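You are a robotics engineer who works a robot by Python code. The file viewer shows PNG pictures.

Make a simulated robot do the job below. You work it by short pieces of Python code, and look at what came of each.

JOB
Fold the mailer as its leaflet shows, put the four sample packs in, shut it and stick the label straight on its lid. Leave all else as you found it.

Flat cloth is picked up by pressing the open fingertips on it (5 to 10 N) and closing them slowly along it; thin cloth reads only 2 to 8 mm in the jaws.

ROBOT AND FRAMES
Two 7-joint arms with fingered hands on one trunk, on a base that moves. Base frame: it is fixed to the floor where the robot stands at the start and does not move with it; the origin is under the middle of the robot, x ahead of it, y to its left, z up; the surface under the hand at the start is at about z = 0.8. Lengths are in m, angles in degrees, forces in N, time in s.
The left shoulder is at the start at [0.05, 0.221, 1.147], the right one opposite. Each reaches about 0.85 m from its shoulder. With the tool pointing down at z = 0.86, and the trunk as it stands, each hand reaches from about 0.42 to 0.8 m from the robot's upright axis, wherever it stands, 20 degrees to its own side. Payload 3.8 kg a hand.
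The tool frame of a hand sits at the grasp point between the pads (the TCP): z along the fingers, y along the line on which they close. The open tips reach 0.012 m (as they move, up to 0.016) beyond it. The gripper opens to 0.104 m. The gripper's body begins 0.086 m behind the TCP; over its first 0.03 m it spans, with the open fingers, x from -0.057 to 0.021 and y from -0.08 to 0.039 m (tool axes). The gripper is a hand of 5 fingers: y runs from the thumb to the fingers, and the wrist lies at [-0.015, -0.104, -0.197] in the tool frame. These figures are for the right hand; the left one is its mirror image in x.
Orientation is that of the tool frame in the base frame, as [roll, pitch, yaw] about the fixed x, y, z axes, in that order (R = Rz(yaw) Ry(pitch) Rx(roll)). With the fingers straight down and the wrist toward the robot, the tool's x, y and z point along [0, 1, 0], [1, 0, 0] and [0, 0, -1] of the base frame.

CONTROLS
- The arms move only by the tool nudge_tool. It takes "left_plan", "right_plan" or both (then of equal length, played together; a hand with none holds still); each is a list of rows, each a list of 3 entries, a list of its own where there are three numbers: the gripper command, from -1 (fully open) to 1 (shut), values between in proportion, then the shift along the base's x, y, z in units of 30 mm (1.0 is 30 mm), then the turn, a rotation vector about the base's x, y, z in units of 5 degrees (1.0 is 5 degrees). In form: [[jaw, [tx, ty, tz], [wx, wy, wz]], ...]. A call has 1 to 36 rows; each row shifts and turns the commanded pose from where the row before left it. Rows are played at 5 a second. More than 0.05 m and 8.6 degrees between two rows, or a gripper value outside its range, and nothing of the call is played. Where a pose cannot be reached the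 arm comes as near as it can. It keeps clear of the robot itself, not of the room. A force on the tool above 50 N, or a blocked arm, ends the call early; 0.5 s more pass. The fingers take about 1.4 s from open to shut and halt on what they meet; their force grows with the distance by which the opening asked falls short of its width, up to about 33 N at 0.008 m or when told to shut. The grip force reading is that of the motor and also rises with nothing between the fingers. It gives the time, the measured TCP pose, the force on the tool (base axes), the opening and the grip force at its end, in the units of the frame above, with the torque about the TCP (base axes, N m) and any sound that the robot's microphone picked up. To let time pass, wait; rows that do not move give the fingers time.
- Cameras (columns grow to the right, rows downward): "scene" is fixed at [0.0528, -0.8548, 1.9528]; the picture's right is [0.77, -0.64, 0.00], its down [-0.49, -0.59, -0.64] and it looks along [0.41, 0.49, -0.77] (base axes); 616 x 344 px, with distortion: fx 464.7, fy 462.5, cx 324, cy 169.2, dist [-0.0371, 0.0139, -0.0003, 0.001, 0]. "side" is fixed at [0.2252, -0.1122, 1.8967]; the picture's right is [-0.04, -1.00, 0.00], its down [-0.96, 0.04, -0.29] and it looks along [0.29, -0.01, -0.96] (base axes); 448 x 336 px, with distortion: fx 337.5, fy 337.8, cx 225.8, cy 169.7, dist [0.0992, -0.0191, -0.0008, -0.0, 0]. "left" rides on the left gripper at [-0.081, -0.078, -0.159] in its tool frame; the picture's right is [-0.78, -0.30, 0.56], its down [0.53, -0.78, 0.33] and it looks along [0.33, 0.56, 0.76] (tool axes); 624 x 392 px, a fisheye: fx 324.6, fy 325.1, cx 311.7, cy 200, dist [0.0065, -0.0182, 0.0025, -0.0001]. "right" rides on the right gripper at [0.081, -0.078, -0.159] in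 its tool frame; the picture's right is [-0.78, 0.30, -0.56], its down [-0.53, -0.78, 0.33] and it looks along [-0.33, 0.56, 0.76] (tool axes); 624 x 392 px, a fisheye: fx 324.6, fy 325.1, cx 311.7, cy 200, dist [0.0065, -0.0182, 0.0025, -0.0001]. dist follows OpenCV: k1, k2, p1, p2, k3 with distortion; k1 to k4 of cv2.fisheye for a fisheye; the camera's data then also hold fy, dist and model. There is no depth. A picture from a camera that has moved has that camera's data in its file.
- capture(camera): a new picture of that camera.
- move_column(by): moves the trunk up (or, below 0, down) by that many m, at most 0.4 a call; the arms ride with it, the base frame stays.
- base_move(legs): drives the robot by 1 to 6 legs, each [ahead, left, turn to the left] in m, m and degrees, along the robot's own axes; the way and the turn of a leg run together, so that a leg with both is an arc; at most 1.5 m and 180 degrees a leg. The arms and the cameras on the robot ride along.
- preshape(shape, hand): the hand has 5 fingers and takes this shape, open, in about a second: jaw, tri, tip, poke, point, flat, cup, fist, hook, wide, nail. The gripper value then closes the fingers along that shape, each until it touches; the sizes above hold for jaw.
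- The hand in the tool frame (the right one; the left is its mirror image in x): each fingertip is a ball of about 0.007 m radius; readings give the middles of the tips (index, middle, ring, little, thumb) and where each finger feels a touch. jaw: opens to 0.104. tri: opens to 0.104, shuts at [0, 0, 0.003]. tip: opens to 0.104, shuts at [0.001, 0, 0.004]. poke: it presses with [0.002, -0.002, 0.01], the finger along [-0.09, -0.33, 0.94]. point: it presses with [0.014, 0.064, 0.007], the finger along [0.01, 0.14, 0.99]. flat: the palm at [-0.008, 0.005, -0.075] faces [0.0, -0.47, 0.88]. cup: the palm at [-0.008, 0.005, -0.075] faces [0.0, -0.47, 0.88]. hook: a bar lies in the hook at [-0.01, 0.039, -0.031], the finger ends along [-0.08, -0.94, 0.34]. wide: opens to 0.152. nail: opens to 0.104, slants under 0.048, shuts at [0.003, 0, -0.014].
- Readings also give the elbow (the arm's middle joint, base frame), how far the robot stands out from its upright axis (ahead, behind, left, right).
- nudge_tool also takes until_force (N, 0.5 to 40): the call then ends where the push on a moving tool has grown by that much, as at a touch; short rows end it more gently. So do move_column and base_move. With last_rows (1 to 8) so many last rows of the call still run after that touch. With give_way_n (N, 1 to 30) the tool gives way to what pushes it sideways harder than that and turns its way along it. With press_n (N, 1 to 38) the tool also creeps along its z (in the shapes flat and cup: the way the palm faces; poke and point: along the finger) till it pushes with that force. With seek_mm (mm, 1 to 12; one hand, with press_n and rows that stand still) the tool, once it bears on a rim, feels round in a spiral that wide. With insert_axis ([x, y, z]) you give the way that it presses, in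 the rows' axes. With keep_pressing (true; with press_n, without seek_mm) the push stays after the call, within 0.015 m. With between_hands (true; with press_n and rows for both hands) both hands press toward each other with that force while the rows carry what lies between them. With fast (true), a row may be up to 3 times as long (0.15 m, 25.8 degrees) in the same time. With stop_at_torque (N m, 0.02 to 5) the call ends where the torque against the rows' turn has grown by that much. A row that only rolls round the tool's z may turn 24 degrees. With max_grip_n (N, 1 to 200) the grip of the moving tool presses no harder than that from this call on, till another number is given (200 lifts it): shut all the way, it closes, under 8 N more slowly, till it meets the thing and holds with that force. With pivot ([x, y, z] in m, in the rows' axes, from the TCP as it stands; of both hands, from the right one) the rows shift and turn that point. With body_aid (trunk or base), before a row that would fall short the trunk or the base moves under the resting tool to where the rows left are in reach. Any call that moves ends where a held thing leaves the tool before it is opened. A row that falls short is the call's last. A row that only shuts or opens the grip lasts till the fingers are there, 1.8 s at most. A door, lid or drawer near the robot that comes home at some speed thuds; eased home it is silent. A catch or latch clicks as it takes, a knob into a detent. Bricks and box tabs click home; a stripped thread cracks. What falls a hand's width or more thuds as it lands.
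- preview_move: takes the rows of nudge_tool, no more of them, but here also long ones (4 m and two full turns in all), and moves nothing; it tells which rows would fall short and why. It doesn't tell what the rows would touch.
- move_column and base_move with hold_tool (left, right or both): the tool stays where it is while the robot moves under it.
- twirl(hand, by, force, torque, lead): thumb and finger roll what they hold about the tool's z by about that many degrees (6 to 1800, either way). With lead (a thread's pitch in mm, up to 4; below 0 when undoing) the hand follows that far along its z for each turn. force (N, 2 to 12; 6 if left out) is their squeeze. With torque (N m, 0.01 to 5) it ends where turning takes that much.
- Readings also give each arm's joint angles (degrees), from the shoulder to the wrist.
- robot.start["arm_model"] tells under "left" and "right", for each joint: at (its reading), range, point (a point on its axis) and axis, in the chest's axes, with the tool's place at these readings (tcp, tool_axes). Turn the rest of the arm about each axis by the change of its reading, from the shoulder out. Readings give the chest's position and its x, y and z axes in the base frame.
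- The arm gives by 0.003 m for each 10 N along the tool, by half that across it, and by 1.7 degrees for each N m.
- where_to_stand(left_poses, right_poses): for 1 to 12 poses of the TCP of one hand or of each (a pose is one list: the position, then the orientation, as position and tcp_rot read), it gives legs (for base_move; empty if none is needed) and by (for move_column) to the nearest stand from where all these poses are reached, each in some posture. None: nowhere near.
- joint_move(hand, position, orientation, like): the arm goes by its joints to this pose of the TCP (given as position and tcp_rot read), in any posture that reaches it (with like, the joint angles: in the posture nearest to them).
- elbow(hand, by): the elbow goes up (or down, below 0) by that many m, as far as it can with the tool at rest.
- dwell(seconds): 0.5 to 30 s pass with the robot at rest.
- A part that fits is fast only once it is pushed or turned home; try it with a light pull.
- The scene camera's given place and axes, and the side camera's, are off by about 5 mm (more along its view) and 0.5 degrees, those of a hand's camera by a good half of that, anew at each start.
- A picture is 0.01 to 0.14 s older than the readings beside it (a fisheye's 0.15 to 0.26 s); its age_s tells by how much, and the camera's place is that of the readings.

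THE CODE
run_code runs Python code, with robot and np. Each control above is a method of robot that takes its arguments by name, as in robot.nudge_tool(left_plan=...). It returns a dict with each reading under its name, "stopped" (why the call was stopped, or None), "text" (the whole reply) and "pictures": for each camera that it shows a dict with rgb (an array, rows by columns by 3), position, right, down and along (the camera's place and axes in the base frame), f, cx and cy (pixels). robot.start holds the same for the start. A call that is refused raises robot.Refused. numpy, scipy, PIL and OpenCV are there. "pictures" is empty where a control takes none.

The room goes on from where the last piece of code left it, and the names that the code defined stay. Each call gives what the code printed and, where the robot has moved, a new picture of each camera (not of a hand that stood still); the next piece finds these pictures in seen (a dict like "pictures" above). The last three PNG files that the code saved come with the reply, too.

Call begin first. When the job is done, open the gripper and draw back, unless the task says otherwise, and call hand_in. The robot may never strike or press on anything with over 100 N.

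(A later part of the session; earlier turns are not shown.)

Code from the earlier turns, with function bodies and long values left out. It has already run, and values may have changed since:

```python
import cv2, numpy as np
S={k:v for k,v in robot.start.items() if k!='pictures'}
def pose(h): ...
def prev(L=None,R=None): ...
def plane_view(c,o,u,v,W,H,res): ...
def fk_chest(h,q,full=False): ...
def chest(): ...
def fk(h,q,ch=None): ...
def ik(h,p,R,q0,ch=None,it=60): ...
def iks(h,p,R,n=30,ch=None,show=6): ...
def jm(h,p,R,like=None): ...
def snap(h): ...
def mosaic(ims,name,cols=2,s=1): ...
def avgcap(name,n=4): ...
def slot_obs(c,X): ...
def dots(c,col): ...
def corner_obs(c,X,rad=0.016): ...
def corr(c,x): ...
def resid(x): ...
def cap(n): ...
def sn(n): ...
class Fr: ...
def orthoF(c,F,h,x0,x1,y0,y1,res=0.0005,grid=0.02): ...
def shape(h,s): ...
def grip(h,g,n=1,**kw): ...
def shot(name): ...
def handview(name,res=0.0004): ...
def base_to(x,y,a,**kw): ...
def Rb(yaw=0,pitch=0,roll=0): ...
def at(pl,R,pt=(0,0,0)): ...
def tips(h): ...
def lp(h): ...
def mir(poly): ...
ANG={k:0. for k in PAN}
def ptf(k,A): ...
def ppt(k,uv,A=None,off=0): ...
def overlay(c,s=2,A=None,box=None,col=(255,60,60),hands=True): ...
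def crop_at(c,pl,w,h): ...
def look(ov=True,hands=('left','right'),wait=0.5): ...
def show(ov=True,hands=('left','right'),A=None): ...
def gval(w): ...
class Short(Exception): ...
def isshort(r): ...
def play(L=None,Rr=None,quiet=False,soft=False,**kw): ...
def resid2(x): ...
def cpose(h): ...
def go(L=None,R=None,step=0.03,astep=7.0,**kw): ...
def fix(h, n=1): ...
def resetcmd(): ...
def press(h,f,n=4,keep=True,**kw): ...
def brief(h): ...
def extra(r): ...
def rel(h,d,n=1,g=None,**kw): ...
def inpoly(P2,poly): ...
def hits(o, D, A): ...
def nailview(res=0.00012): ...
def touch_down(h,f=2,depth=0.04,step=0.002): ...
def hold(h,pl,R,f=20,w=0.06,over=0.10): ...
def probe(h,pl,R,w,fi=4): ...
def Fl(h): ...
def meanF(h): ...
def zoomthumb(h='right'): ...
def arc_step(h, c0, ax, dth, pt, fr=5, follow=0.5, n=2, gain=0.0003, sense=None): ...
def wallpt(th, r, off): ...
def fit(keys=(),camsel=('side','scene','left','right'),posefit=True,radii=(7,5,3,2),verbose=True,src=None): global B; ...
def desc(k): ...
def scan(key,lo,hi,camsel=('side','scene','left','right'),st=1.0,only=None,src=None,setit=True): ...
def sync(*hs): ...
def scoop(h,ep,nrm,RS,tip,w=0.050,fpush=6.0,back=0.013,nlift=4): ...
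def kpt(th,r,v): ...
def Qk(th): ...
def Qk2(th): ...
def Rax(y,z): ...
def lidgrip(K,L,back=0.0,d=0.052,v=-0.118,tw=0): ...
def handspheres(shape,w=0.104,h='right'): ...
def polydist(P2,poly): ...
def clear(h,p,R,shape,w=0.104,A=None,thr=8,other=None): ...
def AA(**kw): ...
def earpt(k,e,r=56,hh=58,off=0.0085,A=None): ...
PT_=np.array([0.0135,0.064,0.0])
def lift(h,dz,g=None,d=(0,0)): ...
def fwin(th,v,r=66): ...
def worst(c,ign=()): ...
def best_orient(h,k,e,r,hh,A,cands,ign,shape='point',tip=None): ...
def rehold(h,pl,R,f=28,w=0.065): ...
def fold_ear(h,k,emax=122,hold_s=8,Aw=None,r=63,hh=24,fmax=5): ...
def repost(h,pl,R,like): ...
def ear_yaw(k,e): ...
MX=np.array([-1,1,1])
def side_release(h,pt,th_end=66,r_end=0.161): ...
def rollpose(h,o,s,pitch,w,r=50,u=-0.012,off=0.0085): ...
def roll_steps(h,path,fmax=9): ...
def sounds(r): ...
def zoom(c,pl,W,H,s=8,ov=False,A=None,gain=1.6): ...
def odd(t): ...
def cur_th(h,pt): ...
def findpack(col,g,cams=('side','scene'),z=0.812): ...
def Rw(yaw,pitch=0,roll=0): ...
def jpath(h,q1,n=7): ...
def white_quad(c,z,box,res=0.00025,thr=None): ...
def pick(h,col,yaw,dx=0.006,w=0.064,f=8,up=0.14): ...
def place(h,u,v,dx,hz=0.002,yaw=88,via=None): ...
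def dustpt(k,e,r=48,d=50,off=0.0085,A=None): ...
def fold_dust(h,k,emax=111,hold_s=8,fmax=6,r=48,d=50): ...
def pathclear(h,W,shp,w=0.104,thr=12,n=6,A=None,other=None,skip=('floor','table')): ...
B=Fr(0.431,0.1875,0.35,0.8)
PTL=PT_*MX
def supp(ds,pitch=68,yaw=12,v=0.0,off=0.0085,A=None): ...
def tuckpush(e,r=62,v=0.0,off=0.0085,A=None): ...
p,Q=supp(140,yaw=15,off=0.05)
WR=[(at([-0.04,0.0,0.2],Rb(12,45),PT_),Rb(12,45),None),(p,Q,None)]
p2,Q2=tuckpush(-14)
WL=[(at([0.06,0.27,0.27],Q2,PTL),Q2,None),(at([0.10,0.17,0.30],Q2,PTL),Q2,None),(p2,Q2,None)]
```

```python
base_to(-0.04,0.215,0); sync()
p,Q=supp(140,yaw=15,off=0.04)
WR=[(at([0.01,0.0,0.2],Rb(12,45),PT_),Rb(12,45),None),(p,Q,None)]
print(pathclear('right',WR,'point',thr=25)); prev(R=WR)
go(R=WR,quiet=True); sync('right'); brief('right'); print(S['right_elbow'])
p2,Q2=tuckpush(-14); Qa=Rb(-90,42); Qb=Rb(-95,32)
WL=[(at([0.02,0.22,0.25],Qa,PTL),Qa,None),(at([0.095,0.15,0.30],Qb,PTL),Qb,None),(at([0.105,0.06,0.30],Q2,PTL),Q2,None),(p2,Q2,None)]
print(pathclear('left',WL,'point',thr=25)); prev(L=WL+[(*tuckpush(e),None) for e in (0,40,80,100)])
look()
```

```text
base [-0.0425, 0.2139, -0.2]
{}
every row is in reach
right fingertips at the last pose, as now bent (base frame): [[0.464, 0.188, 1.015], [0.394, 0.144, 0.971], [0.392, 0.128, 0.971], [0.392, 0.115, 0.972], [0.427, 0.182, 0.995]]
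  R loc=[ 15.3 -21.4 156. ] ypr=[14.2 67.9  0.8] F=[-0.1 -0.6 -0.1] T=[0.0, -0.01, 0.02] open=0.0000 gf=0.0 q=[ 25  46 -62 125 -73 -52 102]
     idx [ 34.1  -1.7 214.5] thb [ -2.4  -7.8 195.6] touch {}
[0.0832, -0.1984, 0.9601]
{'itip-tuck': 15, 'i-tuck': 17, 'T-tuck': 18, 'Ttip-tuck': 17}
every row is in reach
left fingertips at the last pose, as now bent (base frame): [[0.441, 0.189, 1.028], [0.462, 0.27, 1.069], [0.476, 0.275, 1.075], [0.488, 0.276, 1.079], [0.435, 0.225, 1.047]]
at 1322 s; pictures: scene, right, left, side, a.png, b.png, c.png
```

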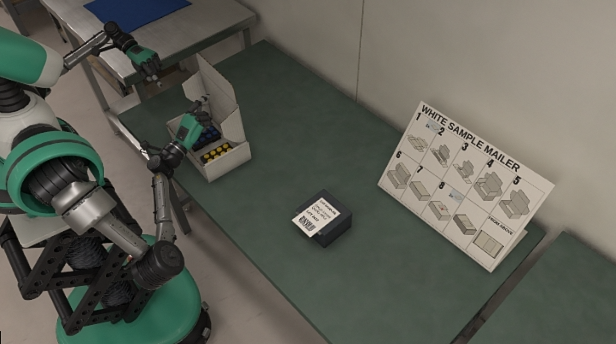

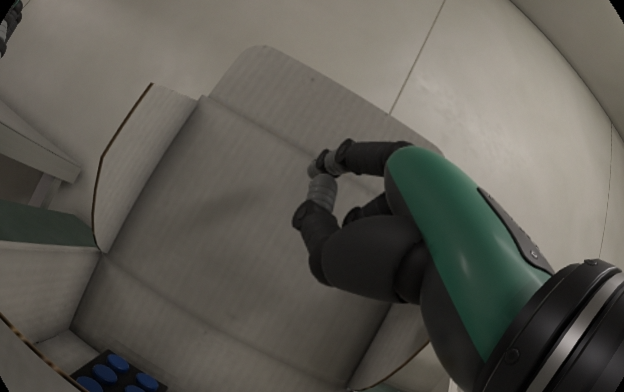

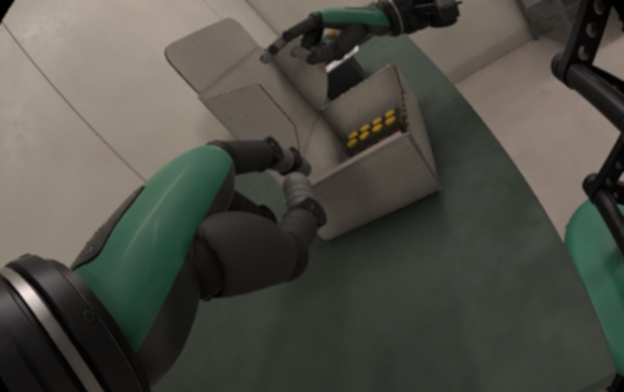

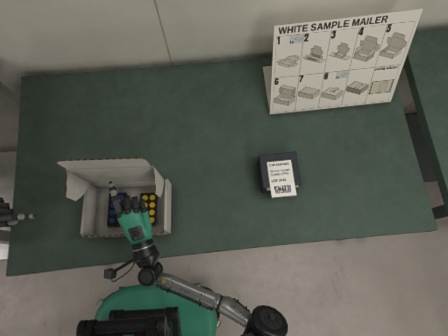

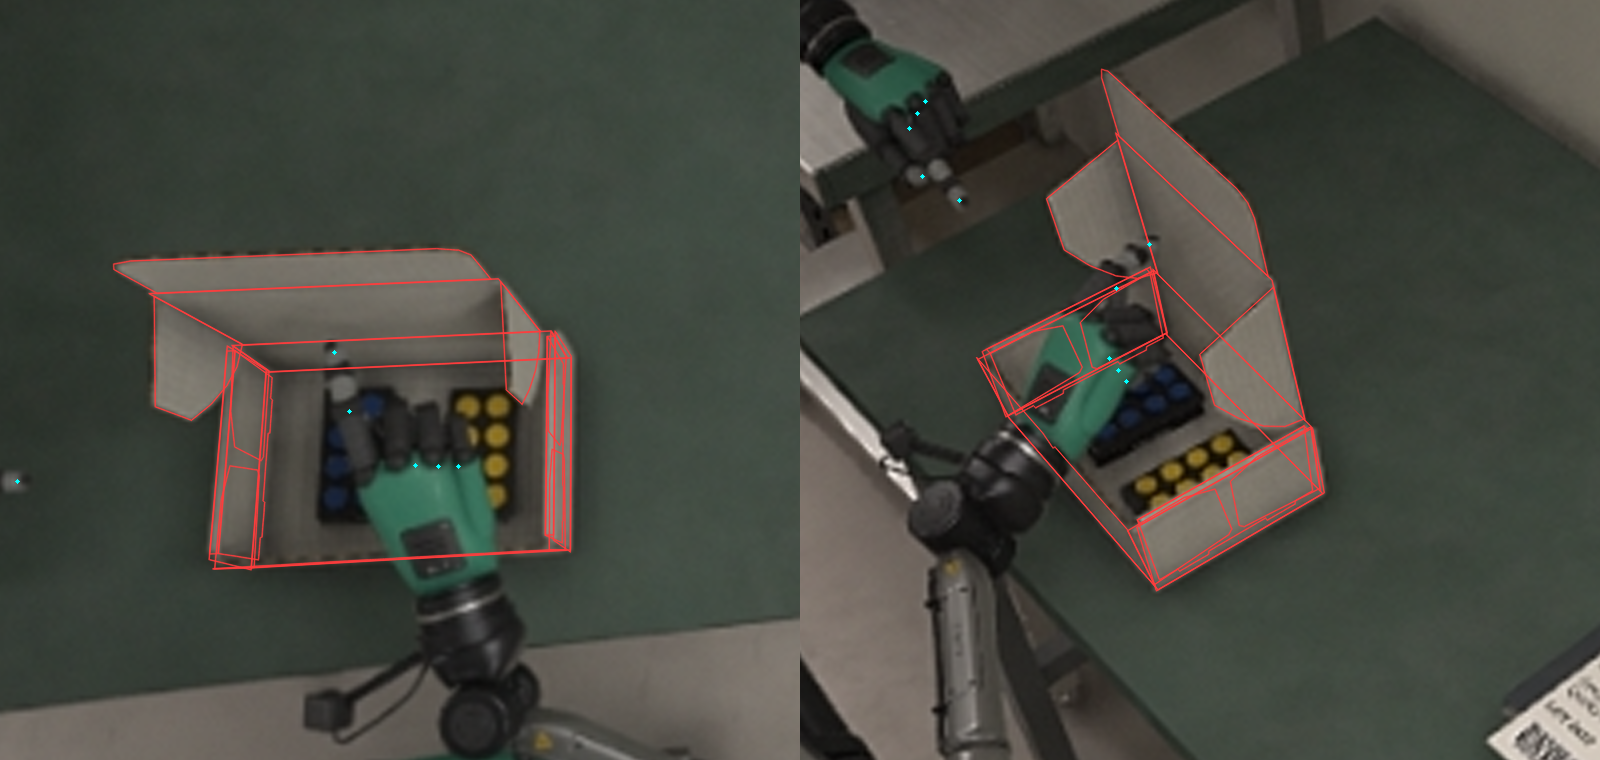

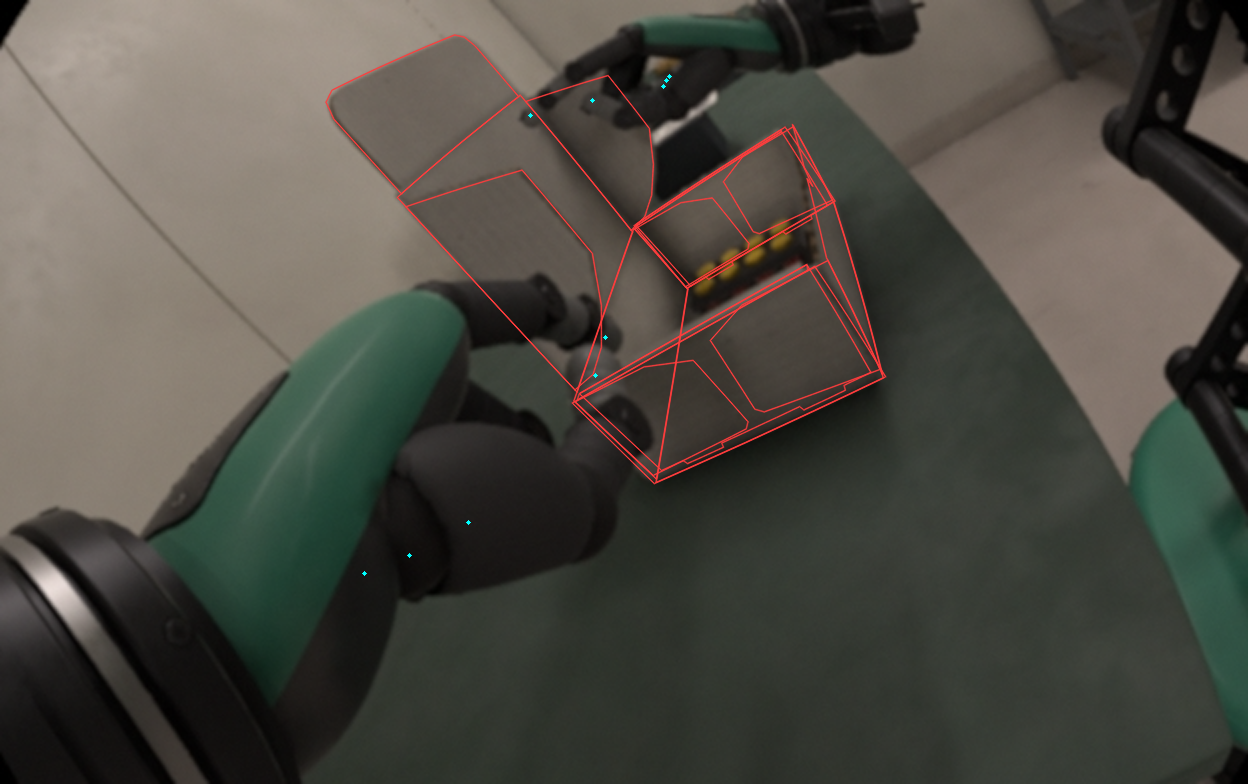

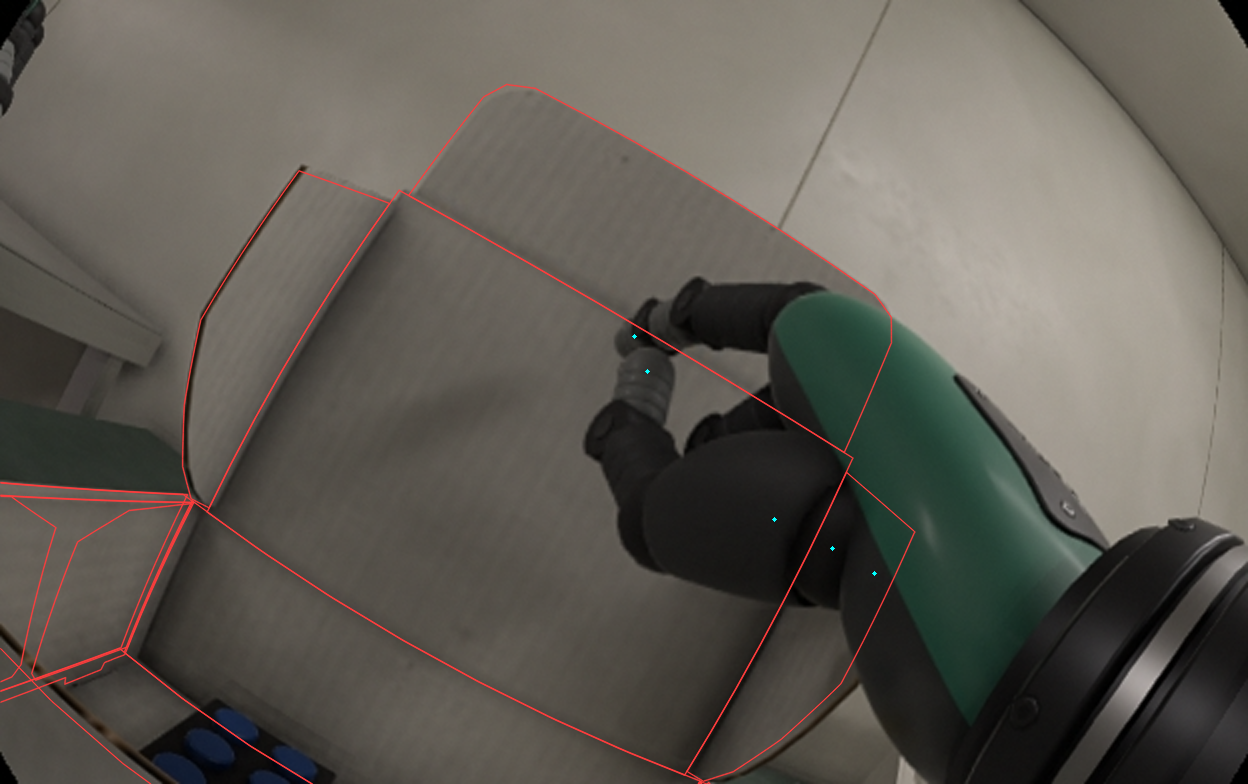

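```python
A0=dict(ANG)
go(L=WL,quiet=True); sync('left')
p,Q=supp(141,yaw=15,off=0.0095,A=A0); go(R=[(p,Q,None,5)],quiet=True); fix('right')
for e in (0,8,16,25,35,45):
    p2,Q2=tuckpush(e,A=A0); go(L=[(p2,Q2,None,2)],quiet=True); print(e,np.round(Fl('left'),1),np.round(Fl('right'),1))
    if np.linalg.norm(Fl('left'))>9: break
brief('left'); brief('right')
ANG['tuck']=e-5
look(); scan('tuck',10,60); fit(('K','lid','tuck')); show()
```

```text
R loc=[ 44.6 -18.6 159.3] ypr=[15.3 68.3 -0.3] F=[ 0.3 -1.5 -0.4] T=[0.01, -0.02, -0.01] open=0.0000 gf=0.0 q=[ 28  43 -60 120 -71 -49 102]
     idx [ 62.8   1.5 217.9] thb [ 26.4  -4.7 198.7] touch {}
0 [-0.3  0.   0.4] [-0.7  1.  -0.2]
8 [ 2.3 -0.8 -0.9] [-2.3 -0.1  0. ]
16 [ 1.7  0.3 -1.3] [-1.9 -0.4 -0.4]
25 [ 3.  -0.   0.6] [-3.7 -0.4 -1.4]
35 [3.9 1.  1.4] [-4.9 -1.4 -1.5]
45 [4.1 0.1 1.7] [-4.5  0.2 -1.8]
  L loc=[ 48.4  62.6 267.6] ypr=[-91.2  13.4   0.1] F=[4.1 0.1 1.7] T=[-0.09, 0.08, 0.27] open=0.0962 gf=0.1 q=[ 68  24 -32  86  91 -92 -41]
     idx [ 34.9   1.6 282.3] thb [ 29.8  38.5 299.2] touch {'i': [29, -2, 278]}
  R loc=[ 43.4 -18.9 158.2] ypr=[15.7 68.1 -0.5] F=[-4.5  0.2 -1.8] T=[0.02, -0.23, 0.05] open=0.0961 gf=0.1 q=[ 28  43 -60 120 -71 -49 102]
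     idx [ 61.8   1.5 215.9] thb [ 25.3  -5.  197.6] touch {'i': [70, 0, 221]}
scan tuck [(45.0, 19.5), (26.0, 14.1), (33.0, 12.9)]
fit n=76 med=0.37 [448.1  193.75  -3.8 ] {'K': '78.4±1.4', 'lid': '27.0±1.9', 'tuck': '26.6±2.4'}
at 1335 s; pictures: scene, right, left, side, a.png, b.png, c.png
```

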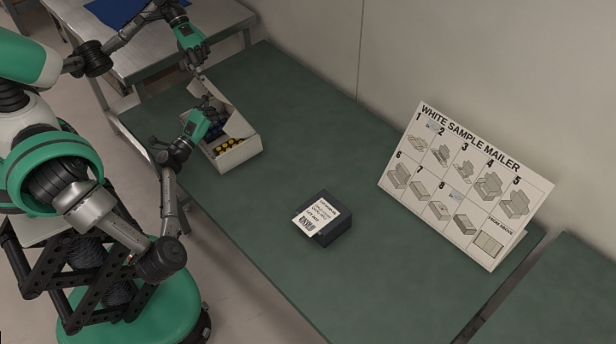

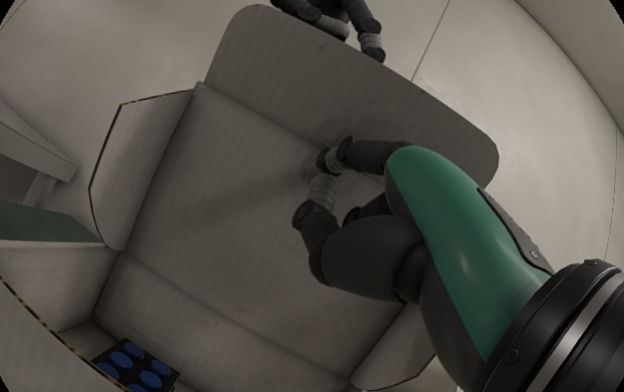

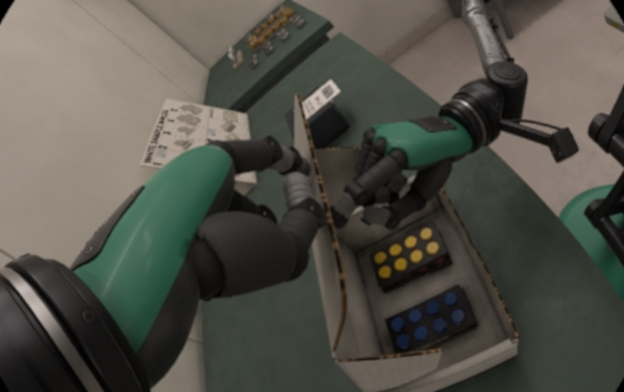

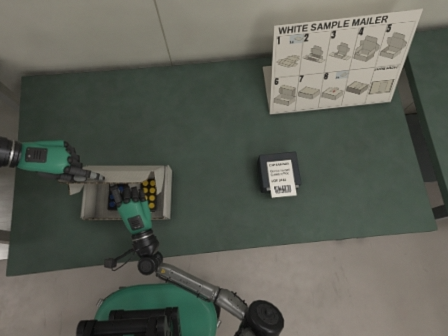

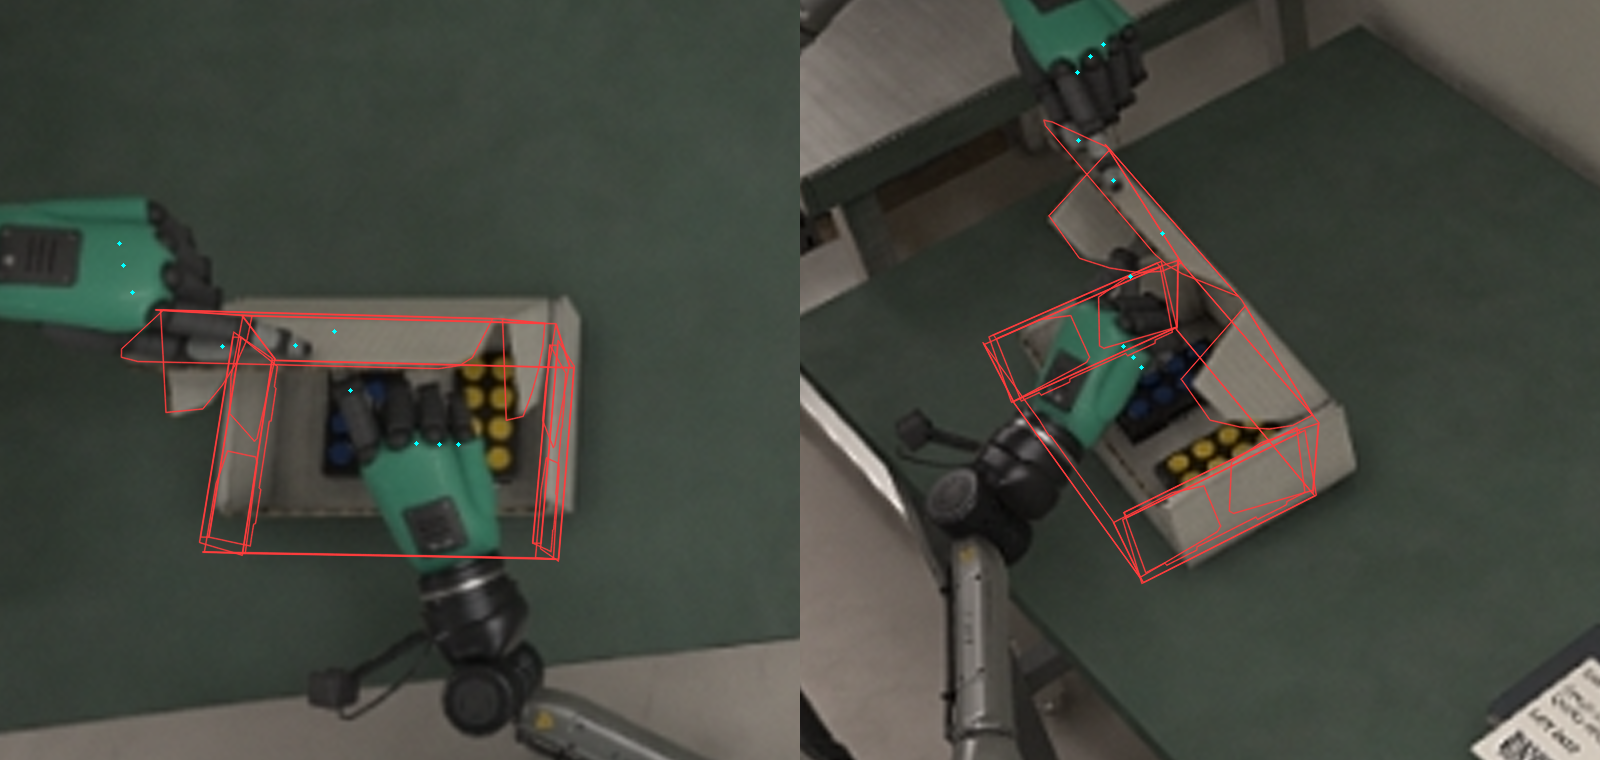

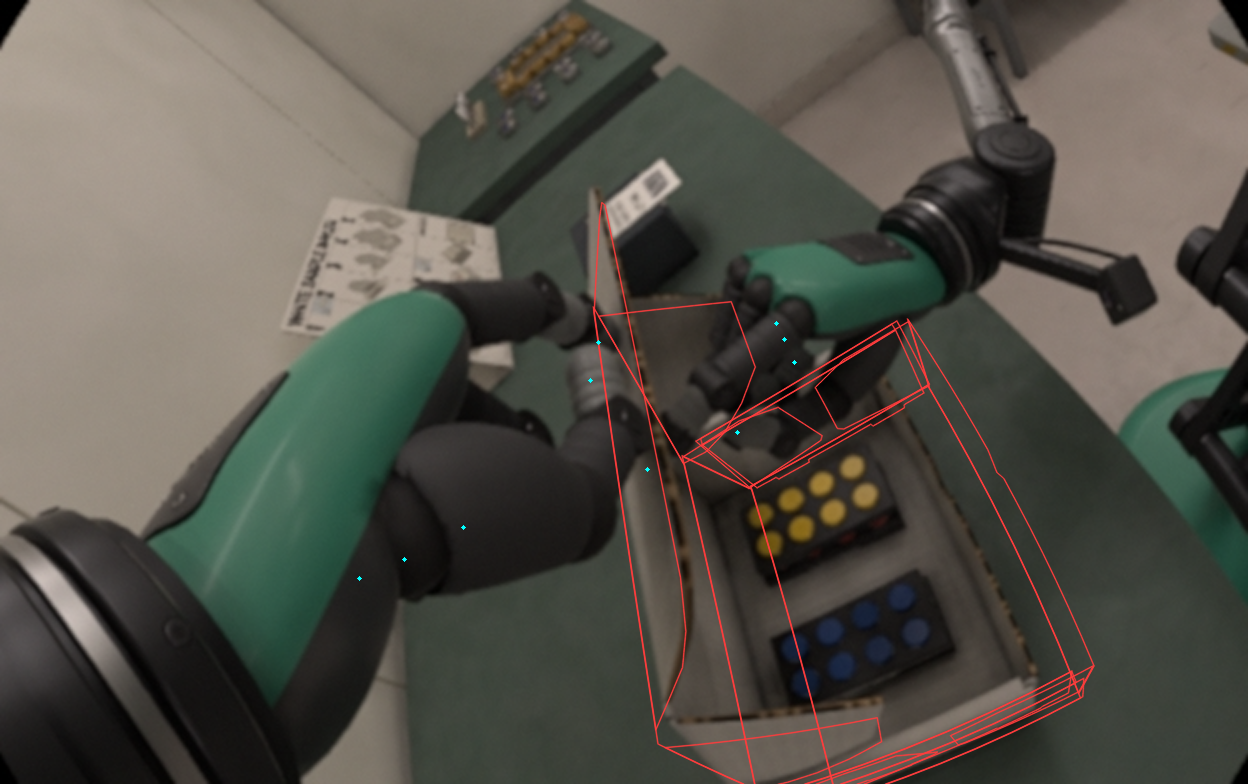

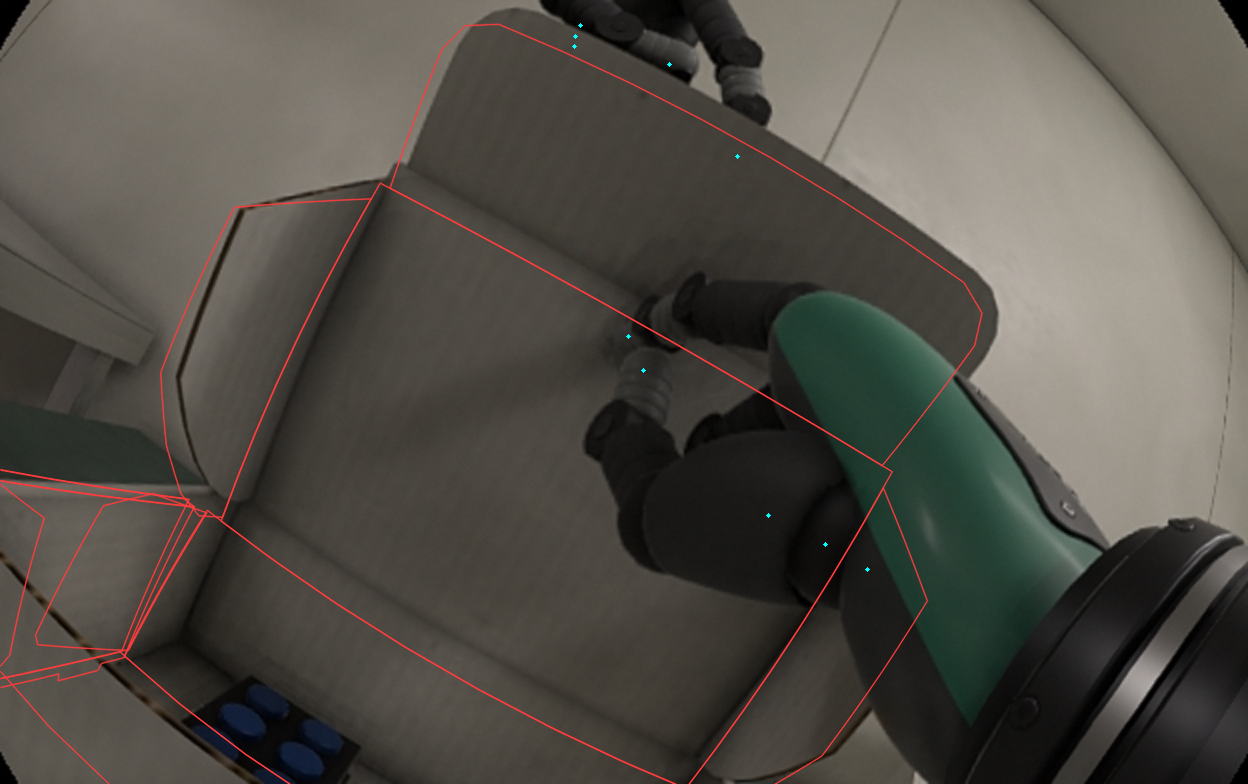

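```python
B0=Fr(0.43019,0.18721,0.43,0.8)
B=Fr(0.485,0.187,0.4,0.8); ANG.update(K=90,lid=21,tuck=24,dR=88,dL=87)
fit(('K','lid','tuck')); fit(('K','lid','tuck','dR','dL')); show()
```

```text
fit n=94 med=0.44 [479.2  191.75  -1.59] {'K': '95.3±1.7', 'lid': '12.2±2.8', 'tuck': '27.0±2.3'}
fit n=96 med=0.25 [478.15 184.38  -1.46] {'K': '94.1±1.3', 'lid': '14.7±1.8', 'tuck': '23.0±1.2', 'dR': '121.3±5.4', 'dL': '79.7±1.0'}
at 1335 s; pictures: a.png, b.png, c.png
```

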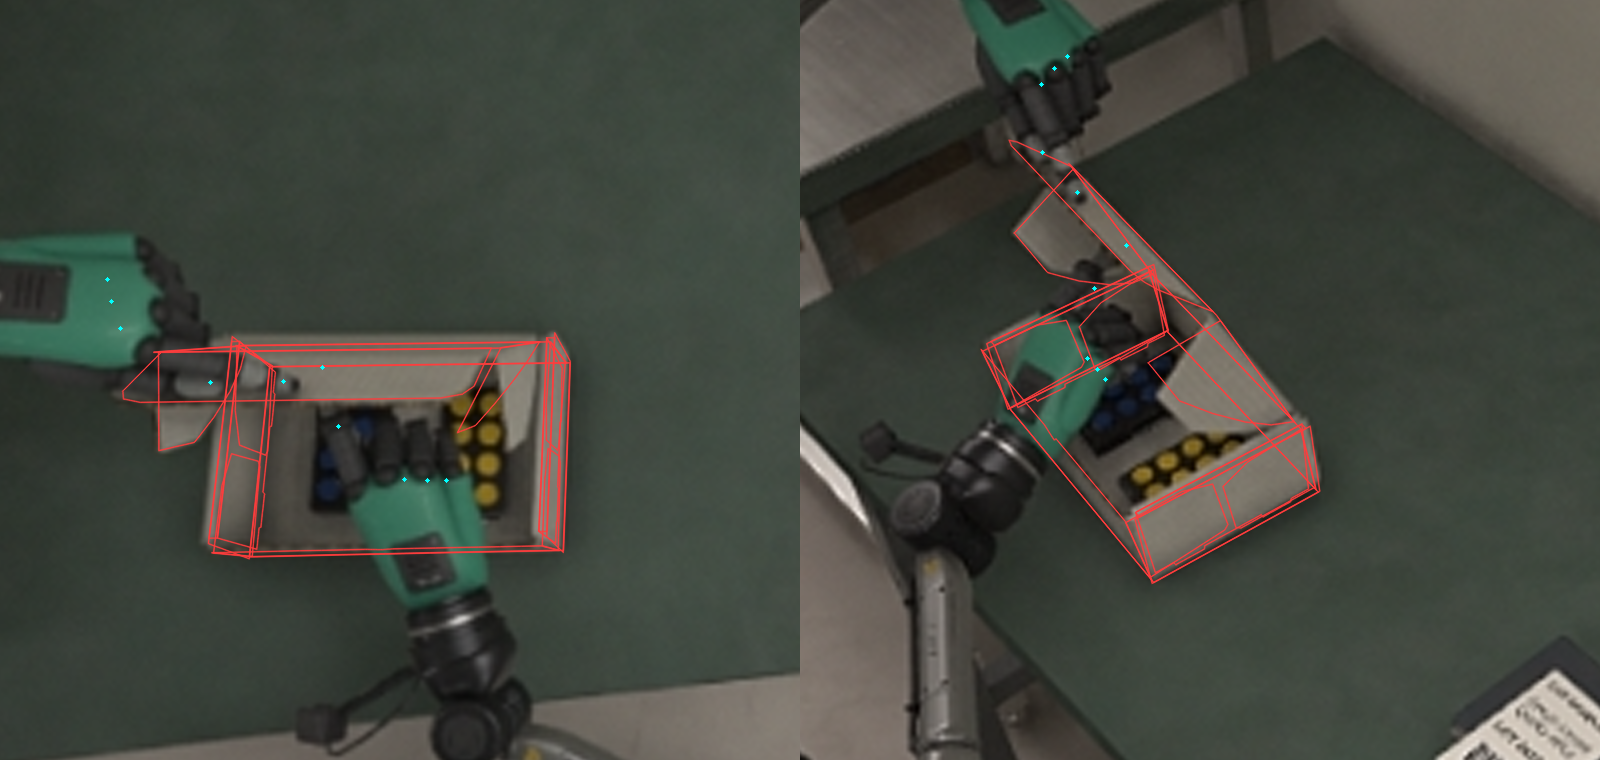

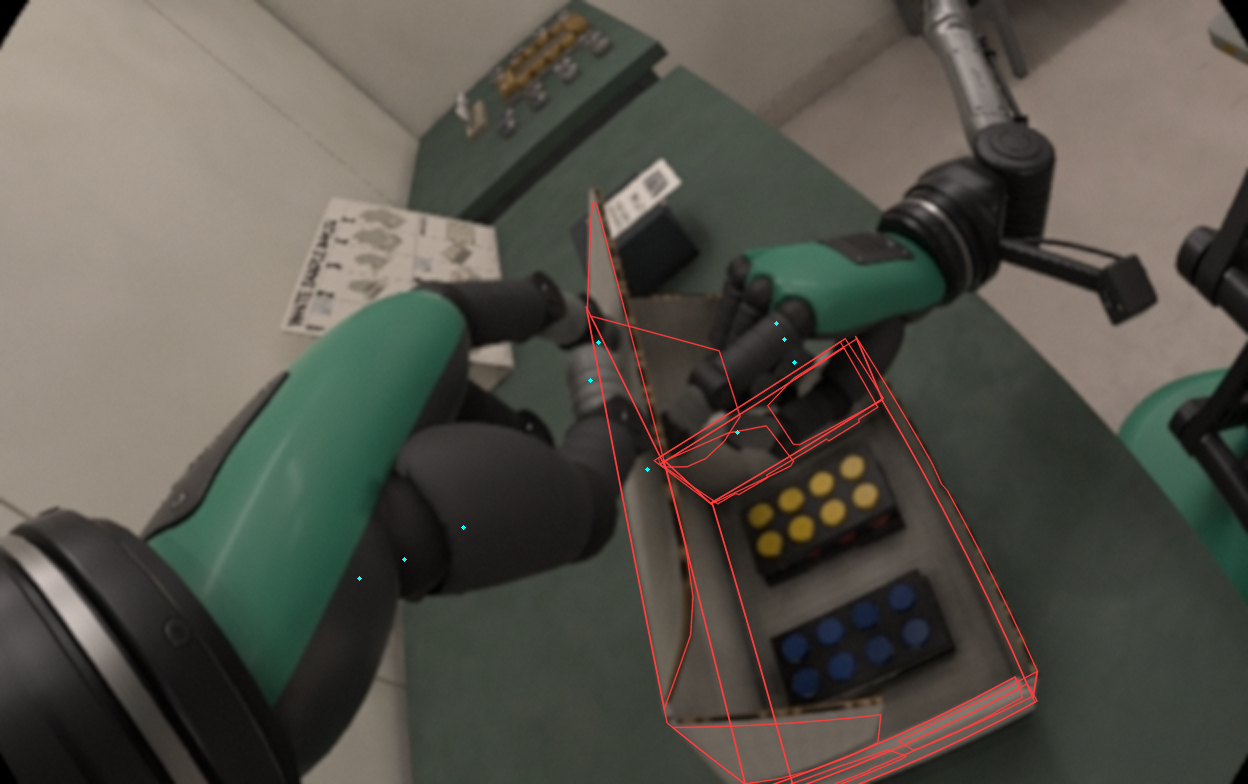

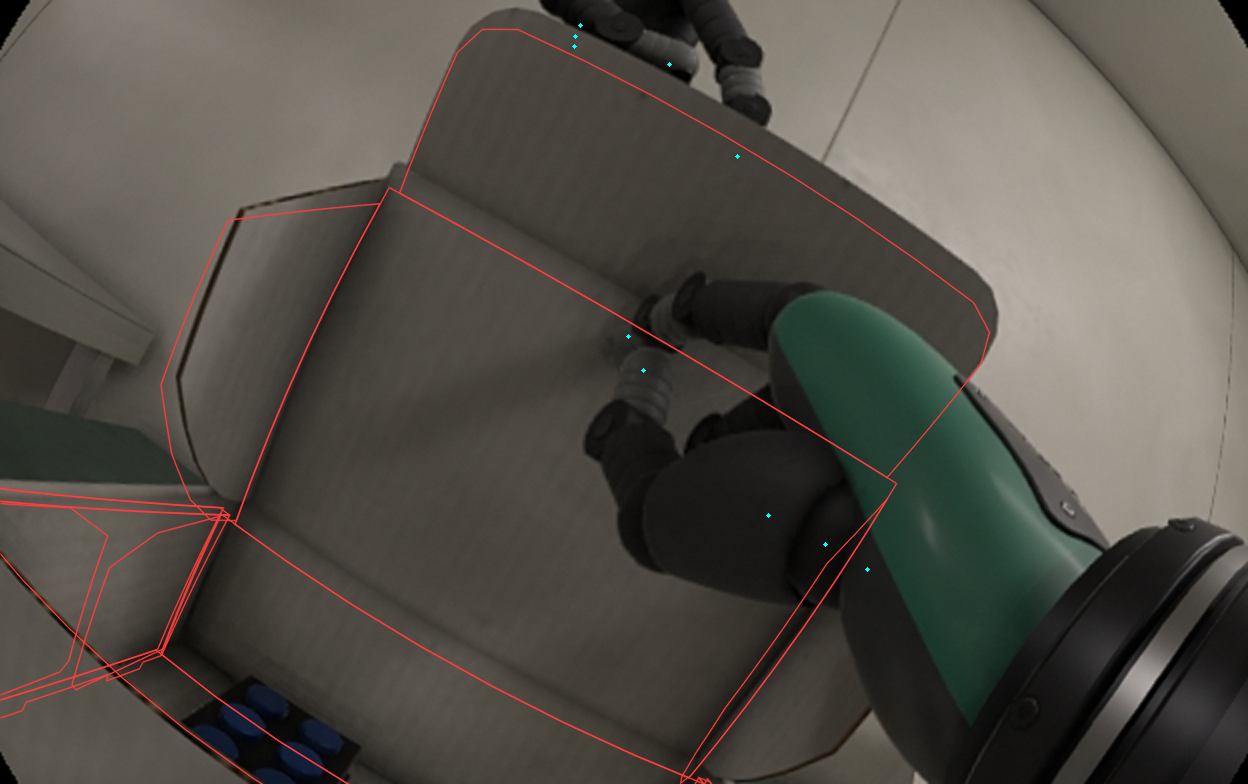

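```python
B=B0
pr,Qr=cpose('right'); pl_,Ql=cpose('left')
Cc=np.array([0.067,0,0.2245]); dn=np.array([np.sin(np.radians(20)),0,-np.cos(np.radians(20))])
def tipat(C,a,r=0.060,off=0.0085):
    a=np.radians(a); return C+r*np.array([-np.sin(a),0,np.cos(a)])+off*np.array([np.cos(a),0,np.sin(a)])
pr0=pr+[0,0,-0.007]; Ql=Rb(-88,12)
for a,s in ((44,0),(52,0),(60,0.002),(68,0.006),(76,0.011),(84,0.016)):
    go(L=[(at(tipat(Cc,a),Ql,PTL),Ql,None,3)],R=[(pr0+B.R.apply(dn*s),Qr,None,3)],quiet=True)
    print(a,np.round(Fl('left'),1),np.round(Fl('right'),1))
    if np.linalg.norm(Fl('left'))>10: break
brief('left'); brief('right')
B=Fr(0.474,0.187,0.0,0.8); ANG.update(K=90,lid=20,tuck=a-20,dR=88,dL=87)
look(); fit(('lid','tuck')); fit(('K','lid','tuck')); show()
```

```text
44 [ 3.8 -0.3  1.3] [-4.  -0.2 -1.7]
52 [4.  0.6 1.5] [-4.8  0.2 -1.7]
60 [4.7 0.6 2.7] [-5.1 -0.5 -2.6]
68 [ 4.5 -0.1  2.7] [-4.3 -1.3 -2.1]
76 [4.5 1.5 2.8] [-4.3  0.4 -2.5]
84 [2.3 1.7 2.4] [-3.8 -0.4 -1.2]
  L loc=[ 15.7  61.9 227.9] ypr=[-88.   12.6   0.1] F=[2.3 1.7 2.4] T=[-0.13, 0.05, 0.14] open=0.0959 gf=0.0 q=[ 59  28 -32  99  88 -88 -36]
     idx [  4.    1.  242.3] thb [ -1.5  36.4 259.1] touch {'i': [1, 1, 237]}
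  R loc=[ 49.  -17.9 137.6] ypr=[15.5 68.2 -0.3] F=[-3.8 -0.4 -1.2] T=[-0.02, -0.21, 0.02] open=0.0000 gf=0.0 q=[ 28  42 -62 116 -75 -49 107]
     idx [ 67.3   0.7 196.7] thb [ 30.9  -4.1 177. ] touch {'i': [76, 0, 202]}
fit n=44 med=0.55 [476.72 188.19  -4.9 ] {'lid': '24.6±0.6', 'tuck': '44.3±1.4'}
fit n=112 med=0.49 [502.3  185.88  -2.78] {'K': '100.3±1.9', 'lid': '16.2±2.8', 'tuck': '44.0±1.6'}
at 1342 s; pictures: scene, right, left, side, a.png, b.png, c.png
```

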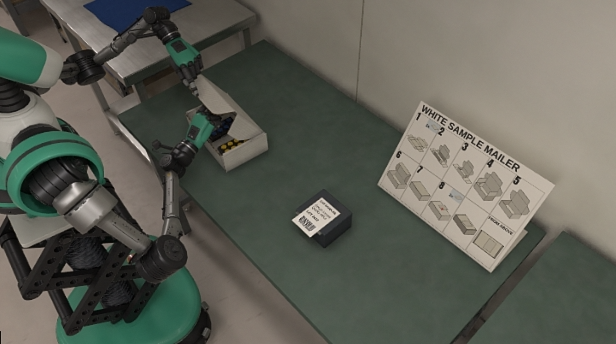

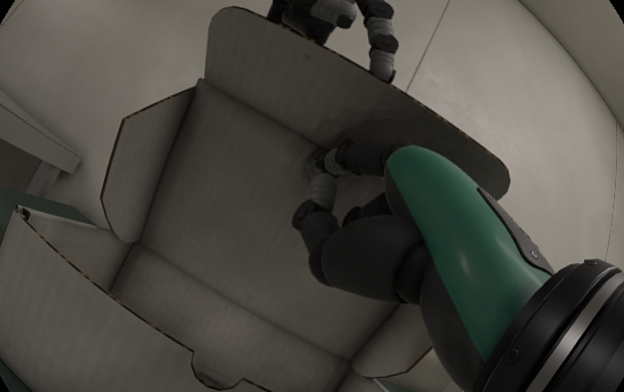

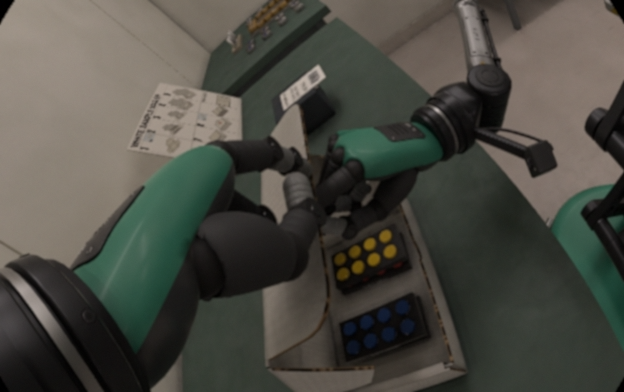

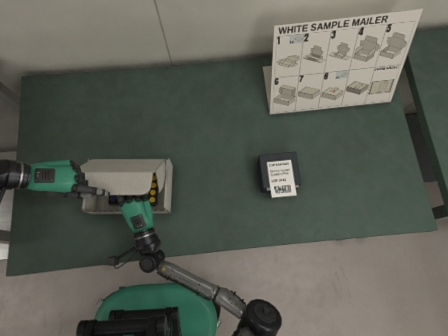

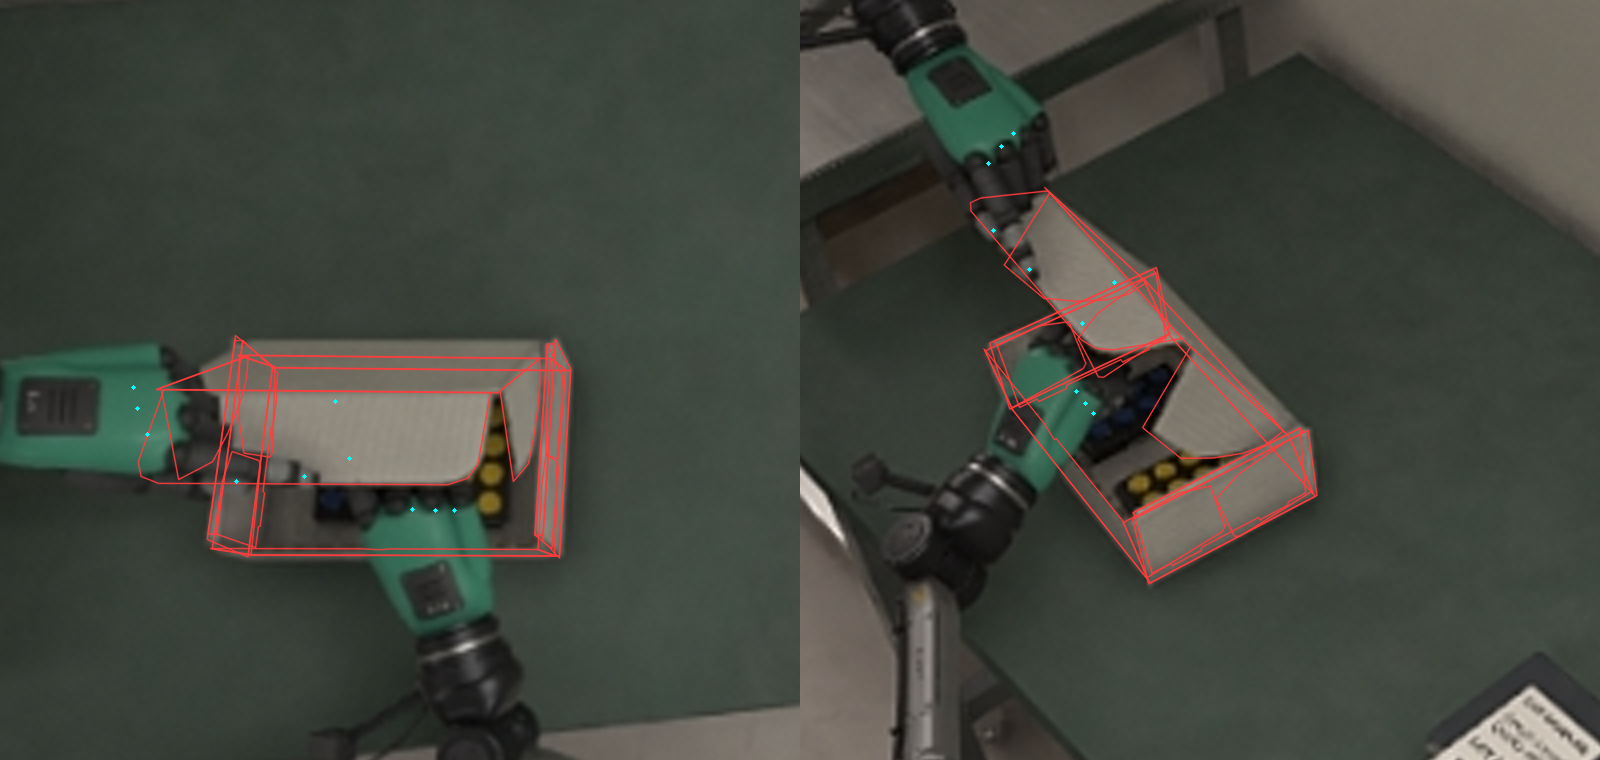

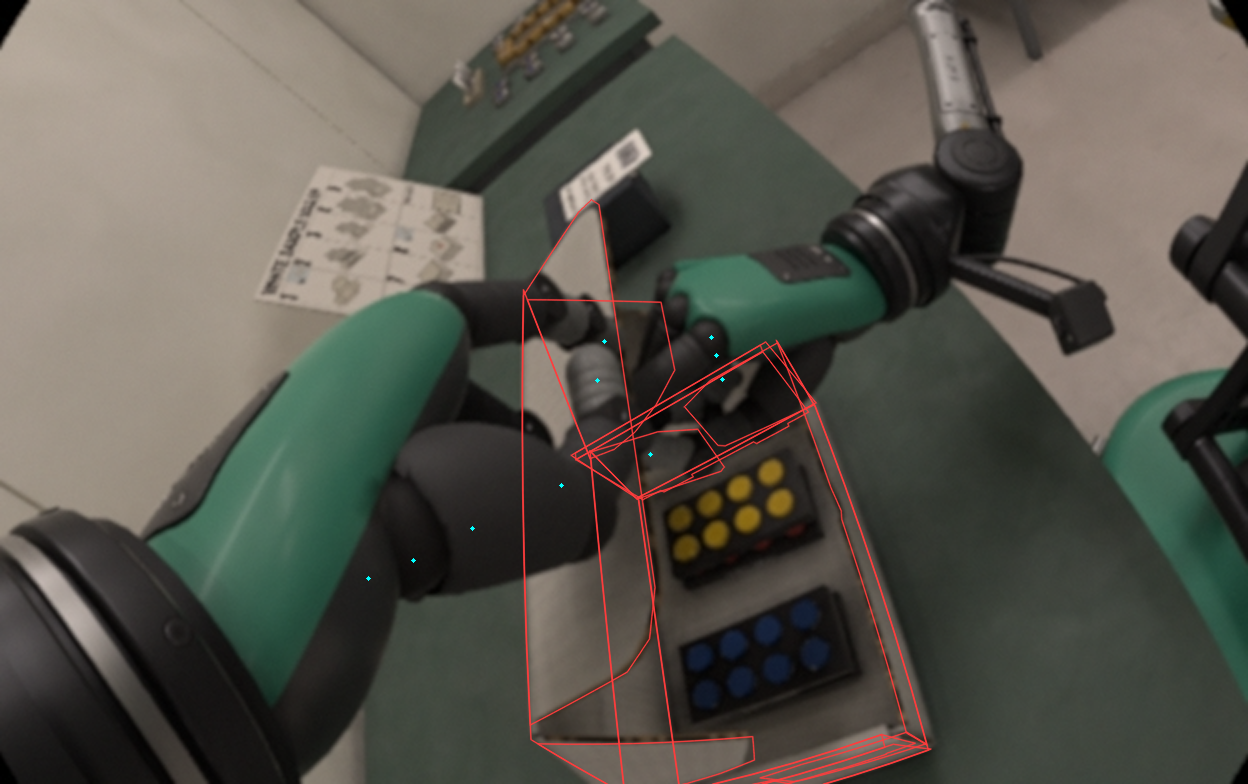

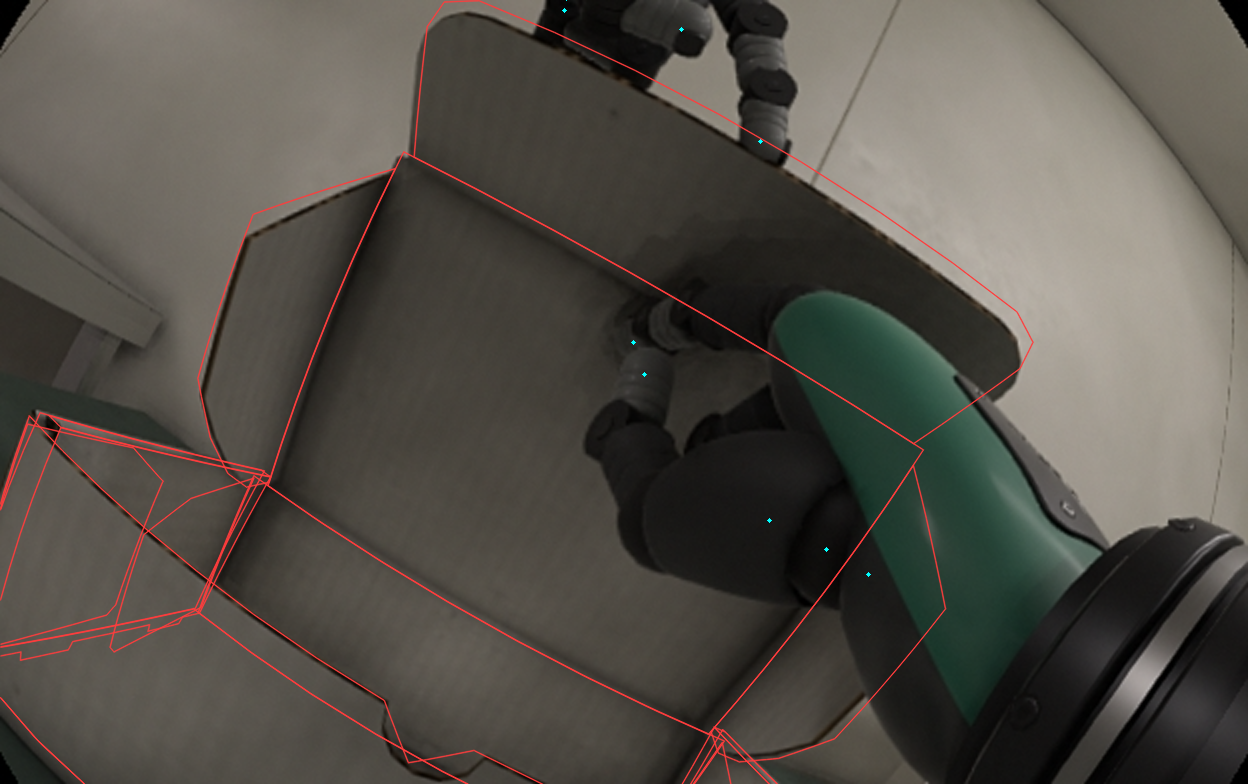

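```python
B=B0; Ql=Rb(-90,16)
go(L=[(at([u,0.0,h],Ql,PTL),Ql,None,4) for u,h in ((0.025,0.262),(0.05,0.282),(0.08,0.298),(0.115,0.31))],quiet=True); brief('left')
Qa=Rb(-92,35); go(L=[(at([0.125,0.0,0.335],Ql,PTL),Ql,None),(at([0.12,0.17,0.31],Qa,PTL),Qa,None)],quiet=True); sync('left')
rel('right',[-0.04,0,0],4,quiet=True); sync('right')
B=Fr(0.502,0.186,-1.5,0.8); ANG.update(K=90,lid=10,tuck=18,dR=88,dL=87)
look(); scan('lid',0,30,only=['lid','dL','dR']); scan('tuck',0,45); fit(('lid','tuck')); fit(('K','lid','tuck')); show()
```

```text
L loc=[122.7  63.1 292.2] ypr=[-90.5  16.1  -0. ] F=[ 1.1  0.1 -1.2] T=[0.02, 0.0, 0.04] open=0.0959 gf=0.0 q=[ 80  15 -32  59  90 -93 -53]
     idx [108.8   3.4 309. ] thb [104.5  40.3 324.9] touch {}
scan lid [(18.0, 35.2)]
scan tuck [(19.0, 31.0), (1.0, 23.7), (8.0, 20.6)]
fit n=159 med=0.29 [501.27 186.97  -1.9 ] {'lid': '17.0±0.4', 'tuck': '21.6±1.1'}
fit n=162 med=0.29 [501.02 186.01  -1.77] {'K': '92.7±1.1', 'lid': '12.5±1.7', 'tuck': '24.9±1.5'}
at 1350 s; pictures: scene, right, left, side, a.png, b.png, c.png
```

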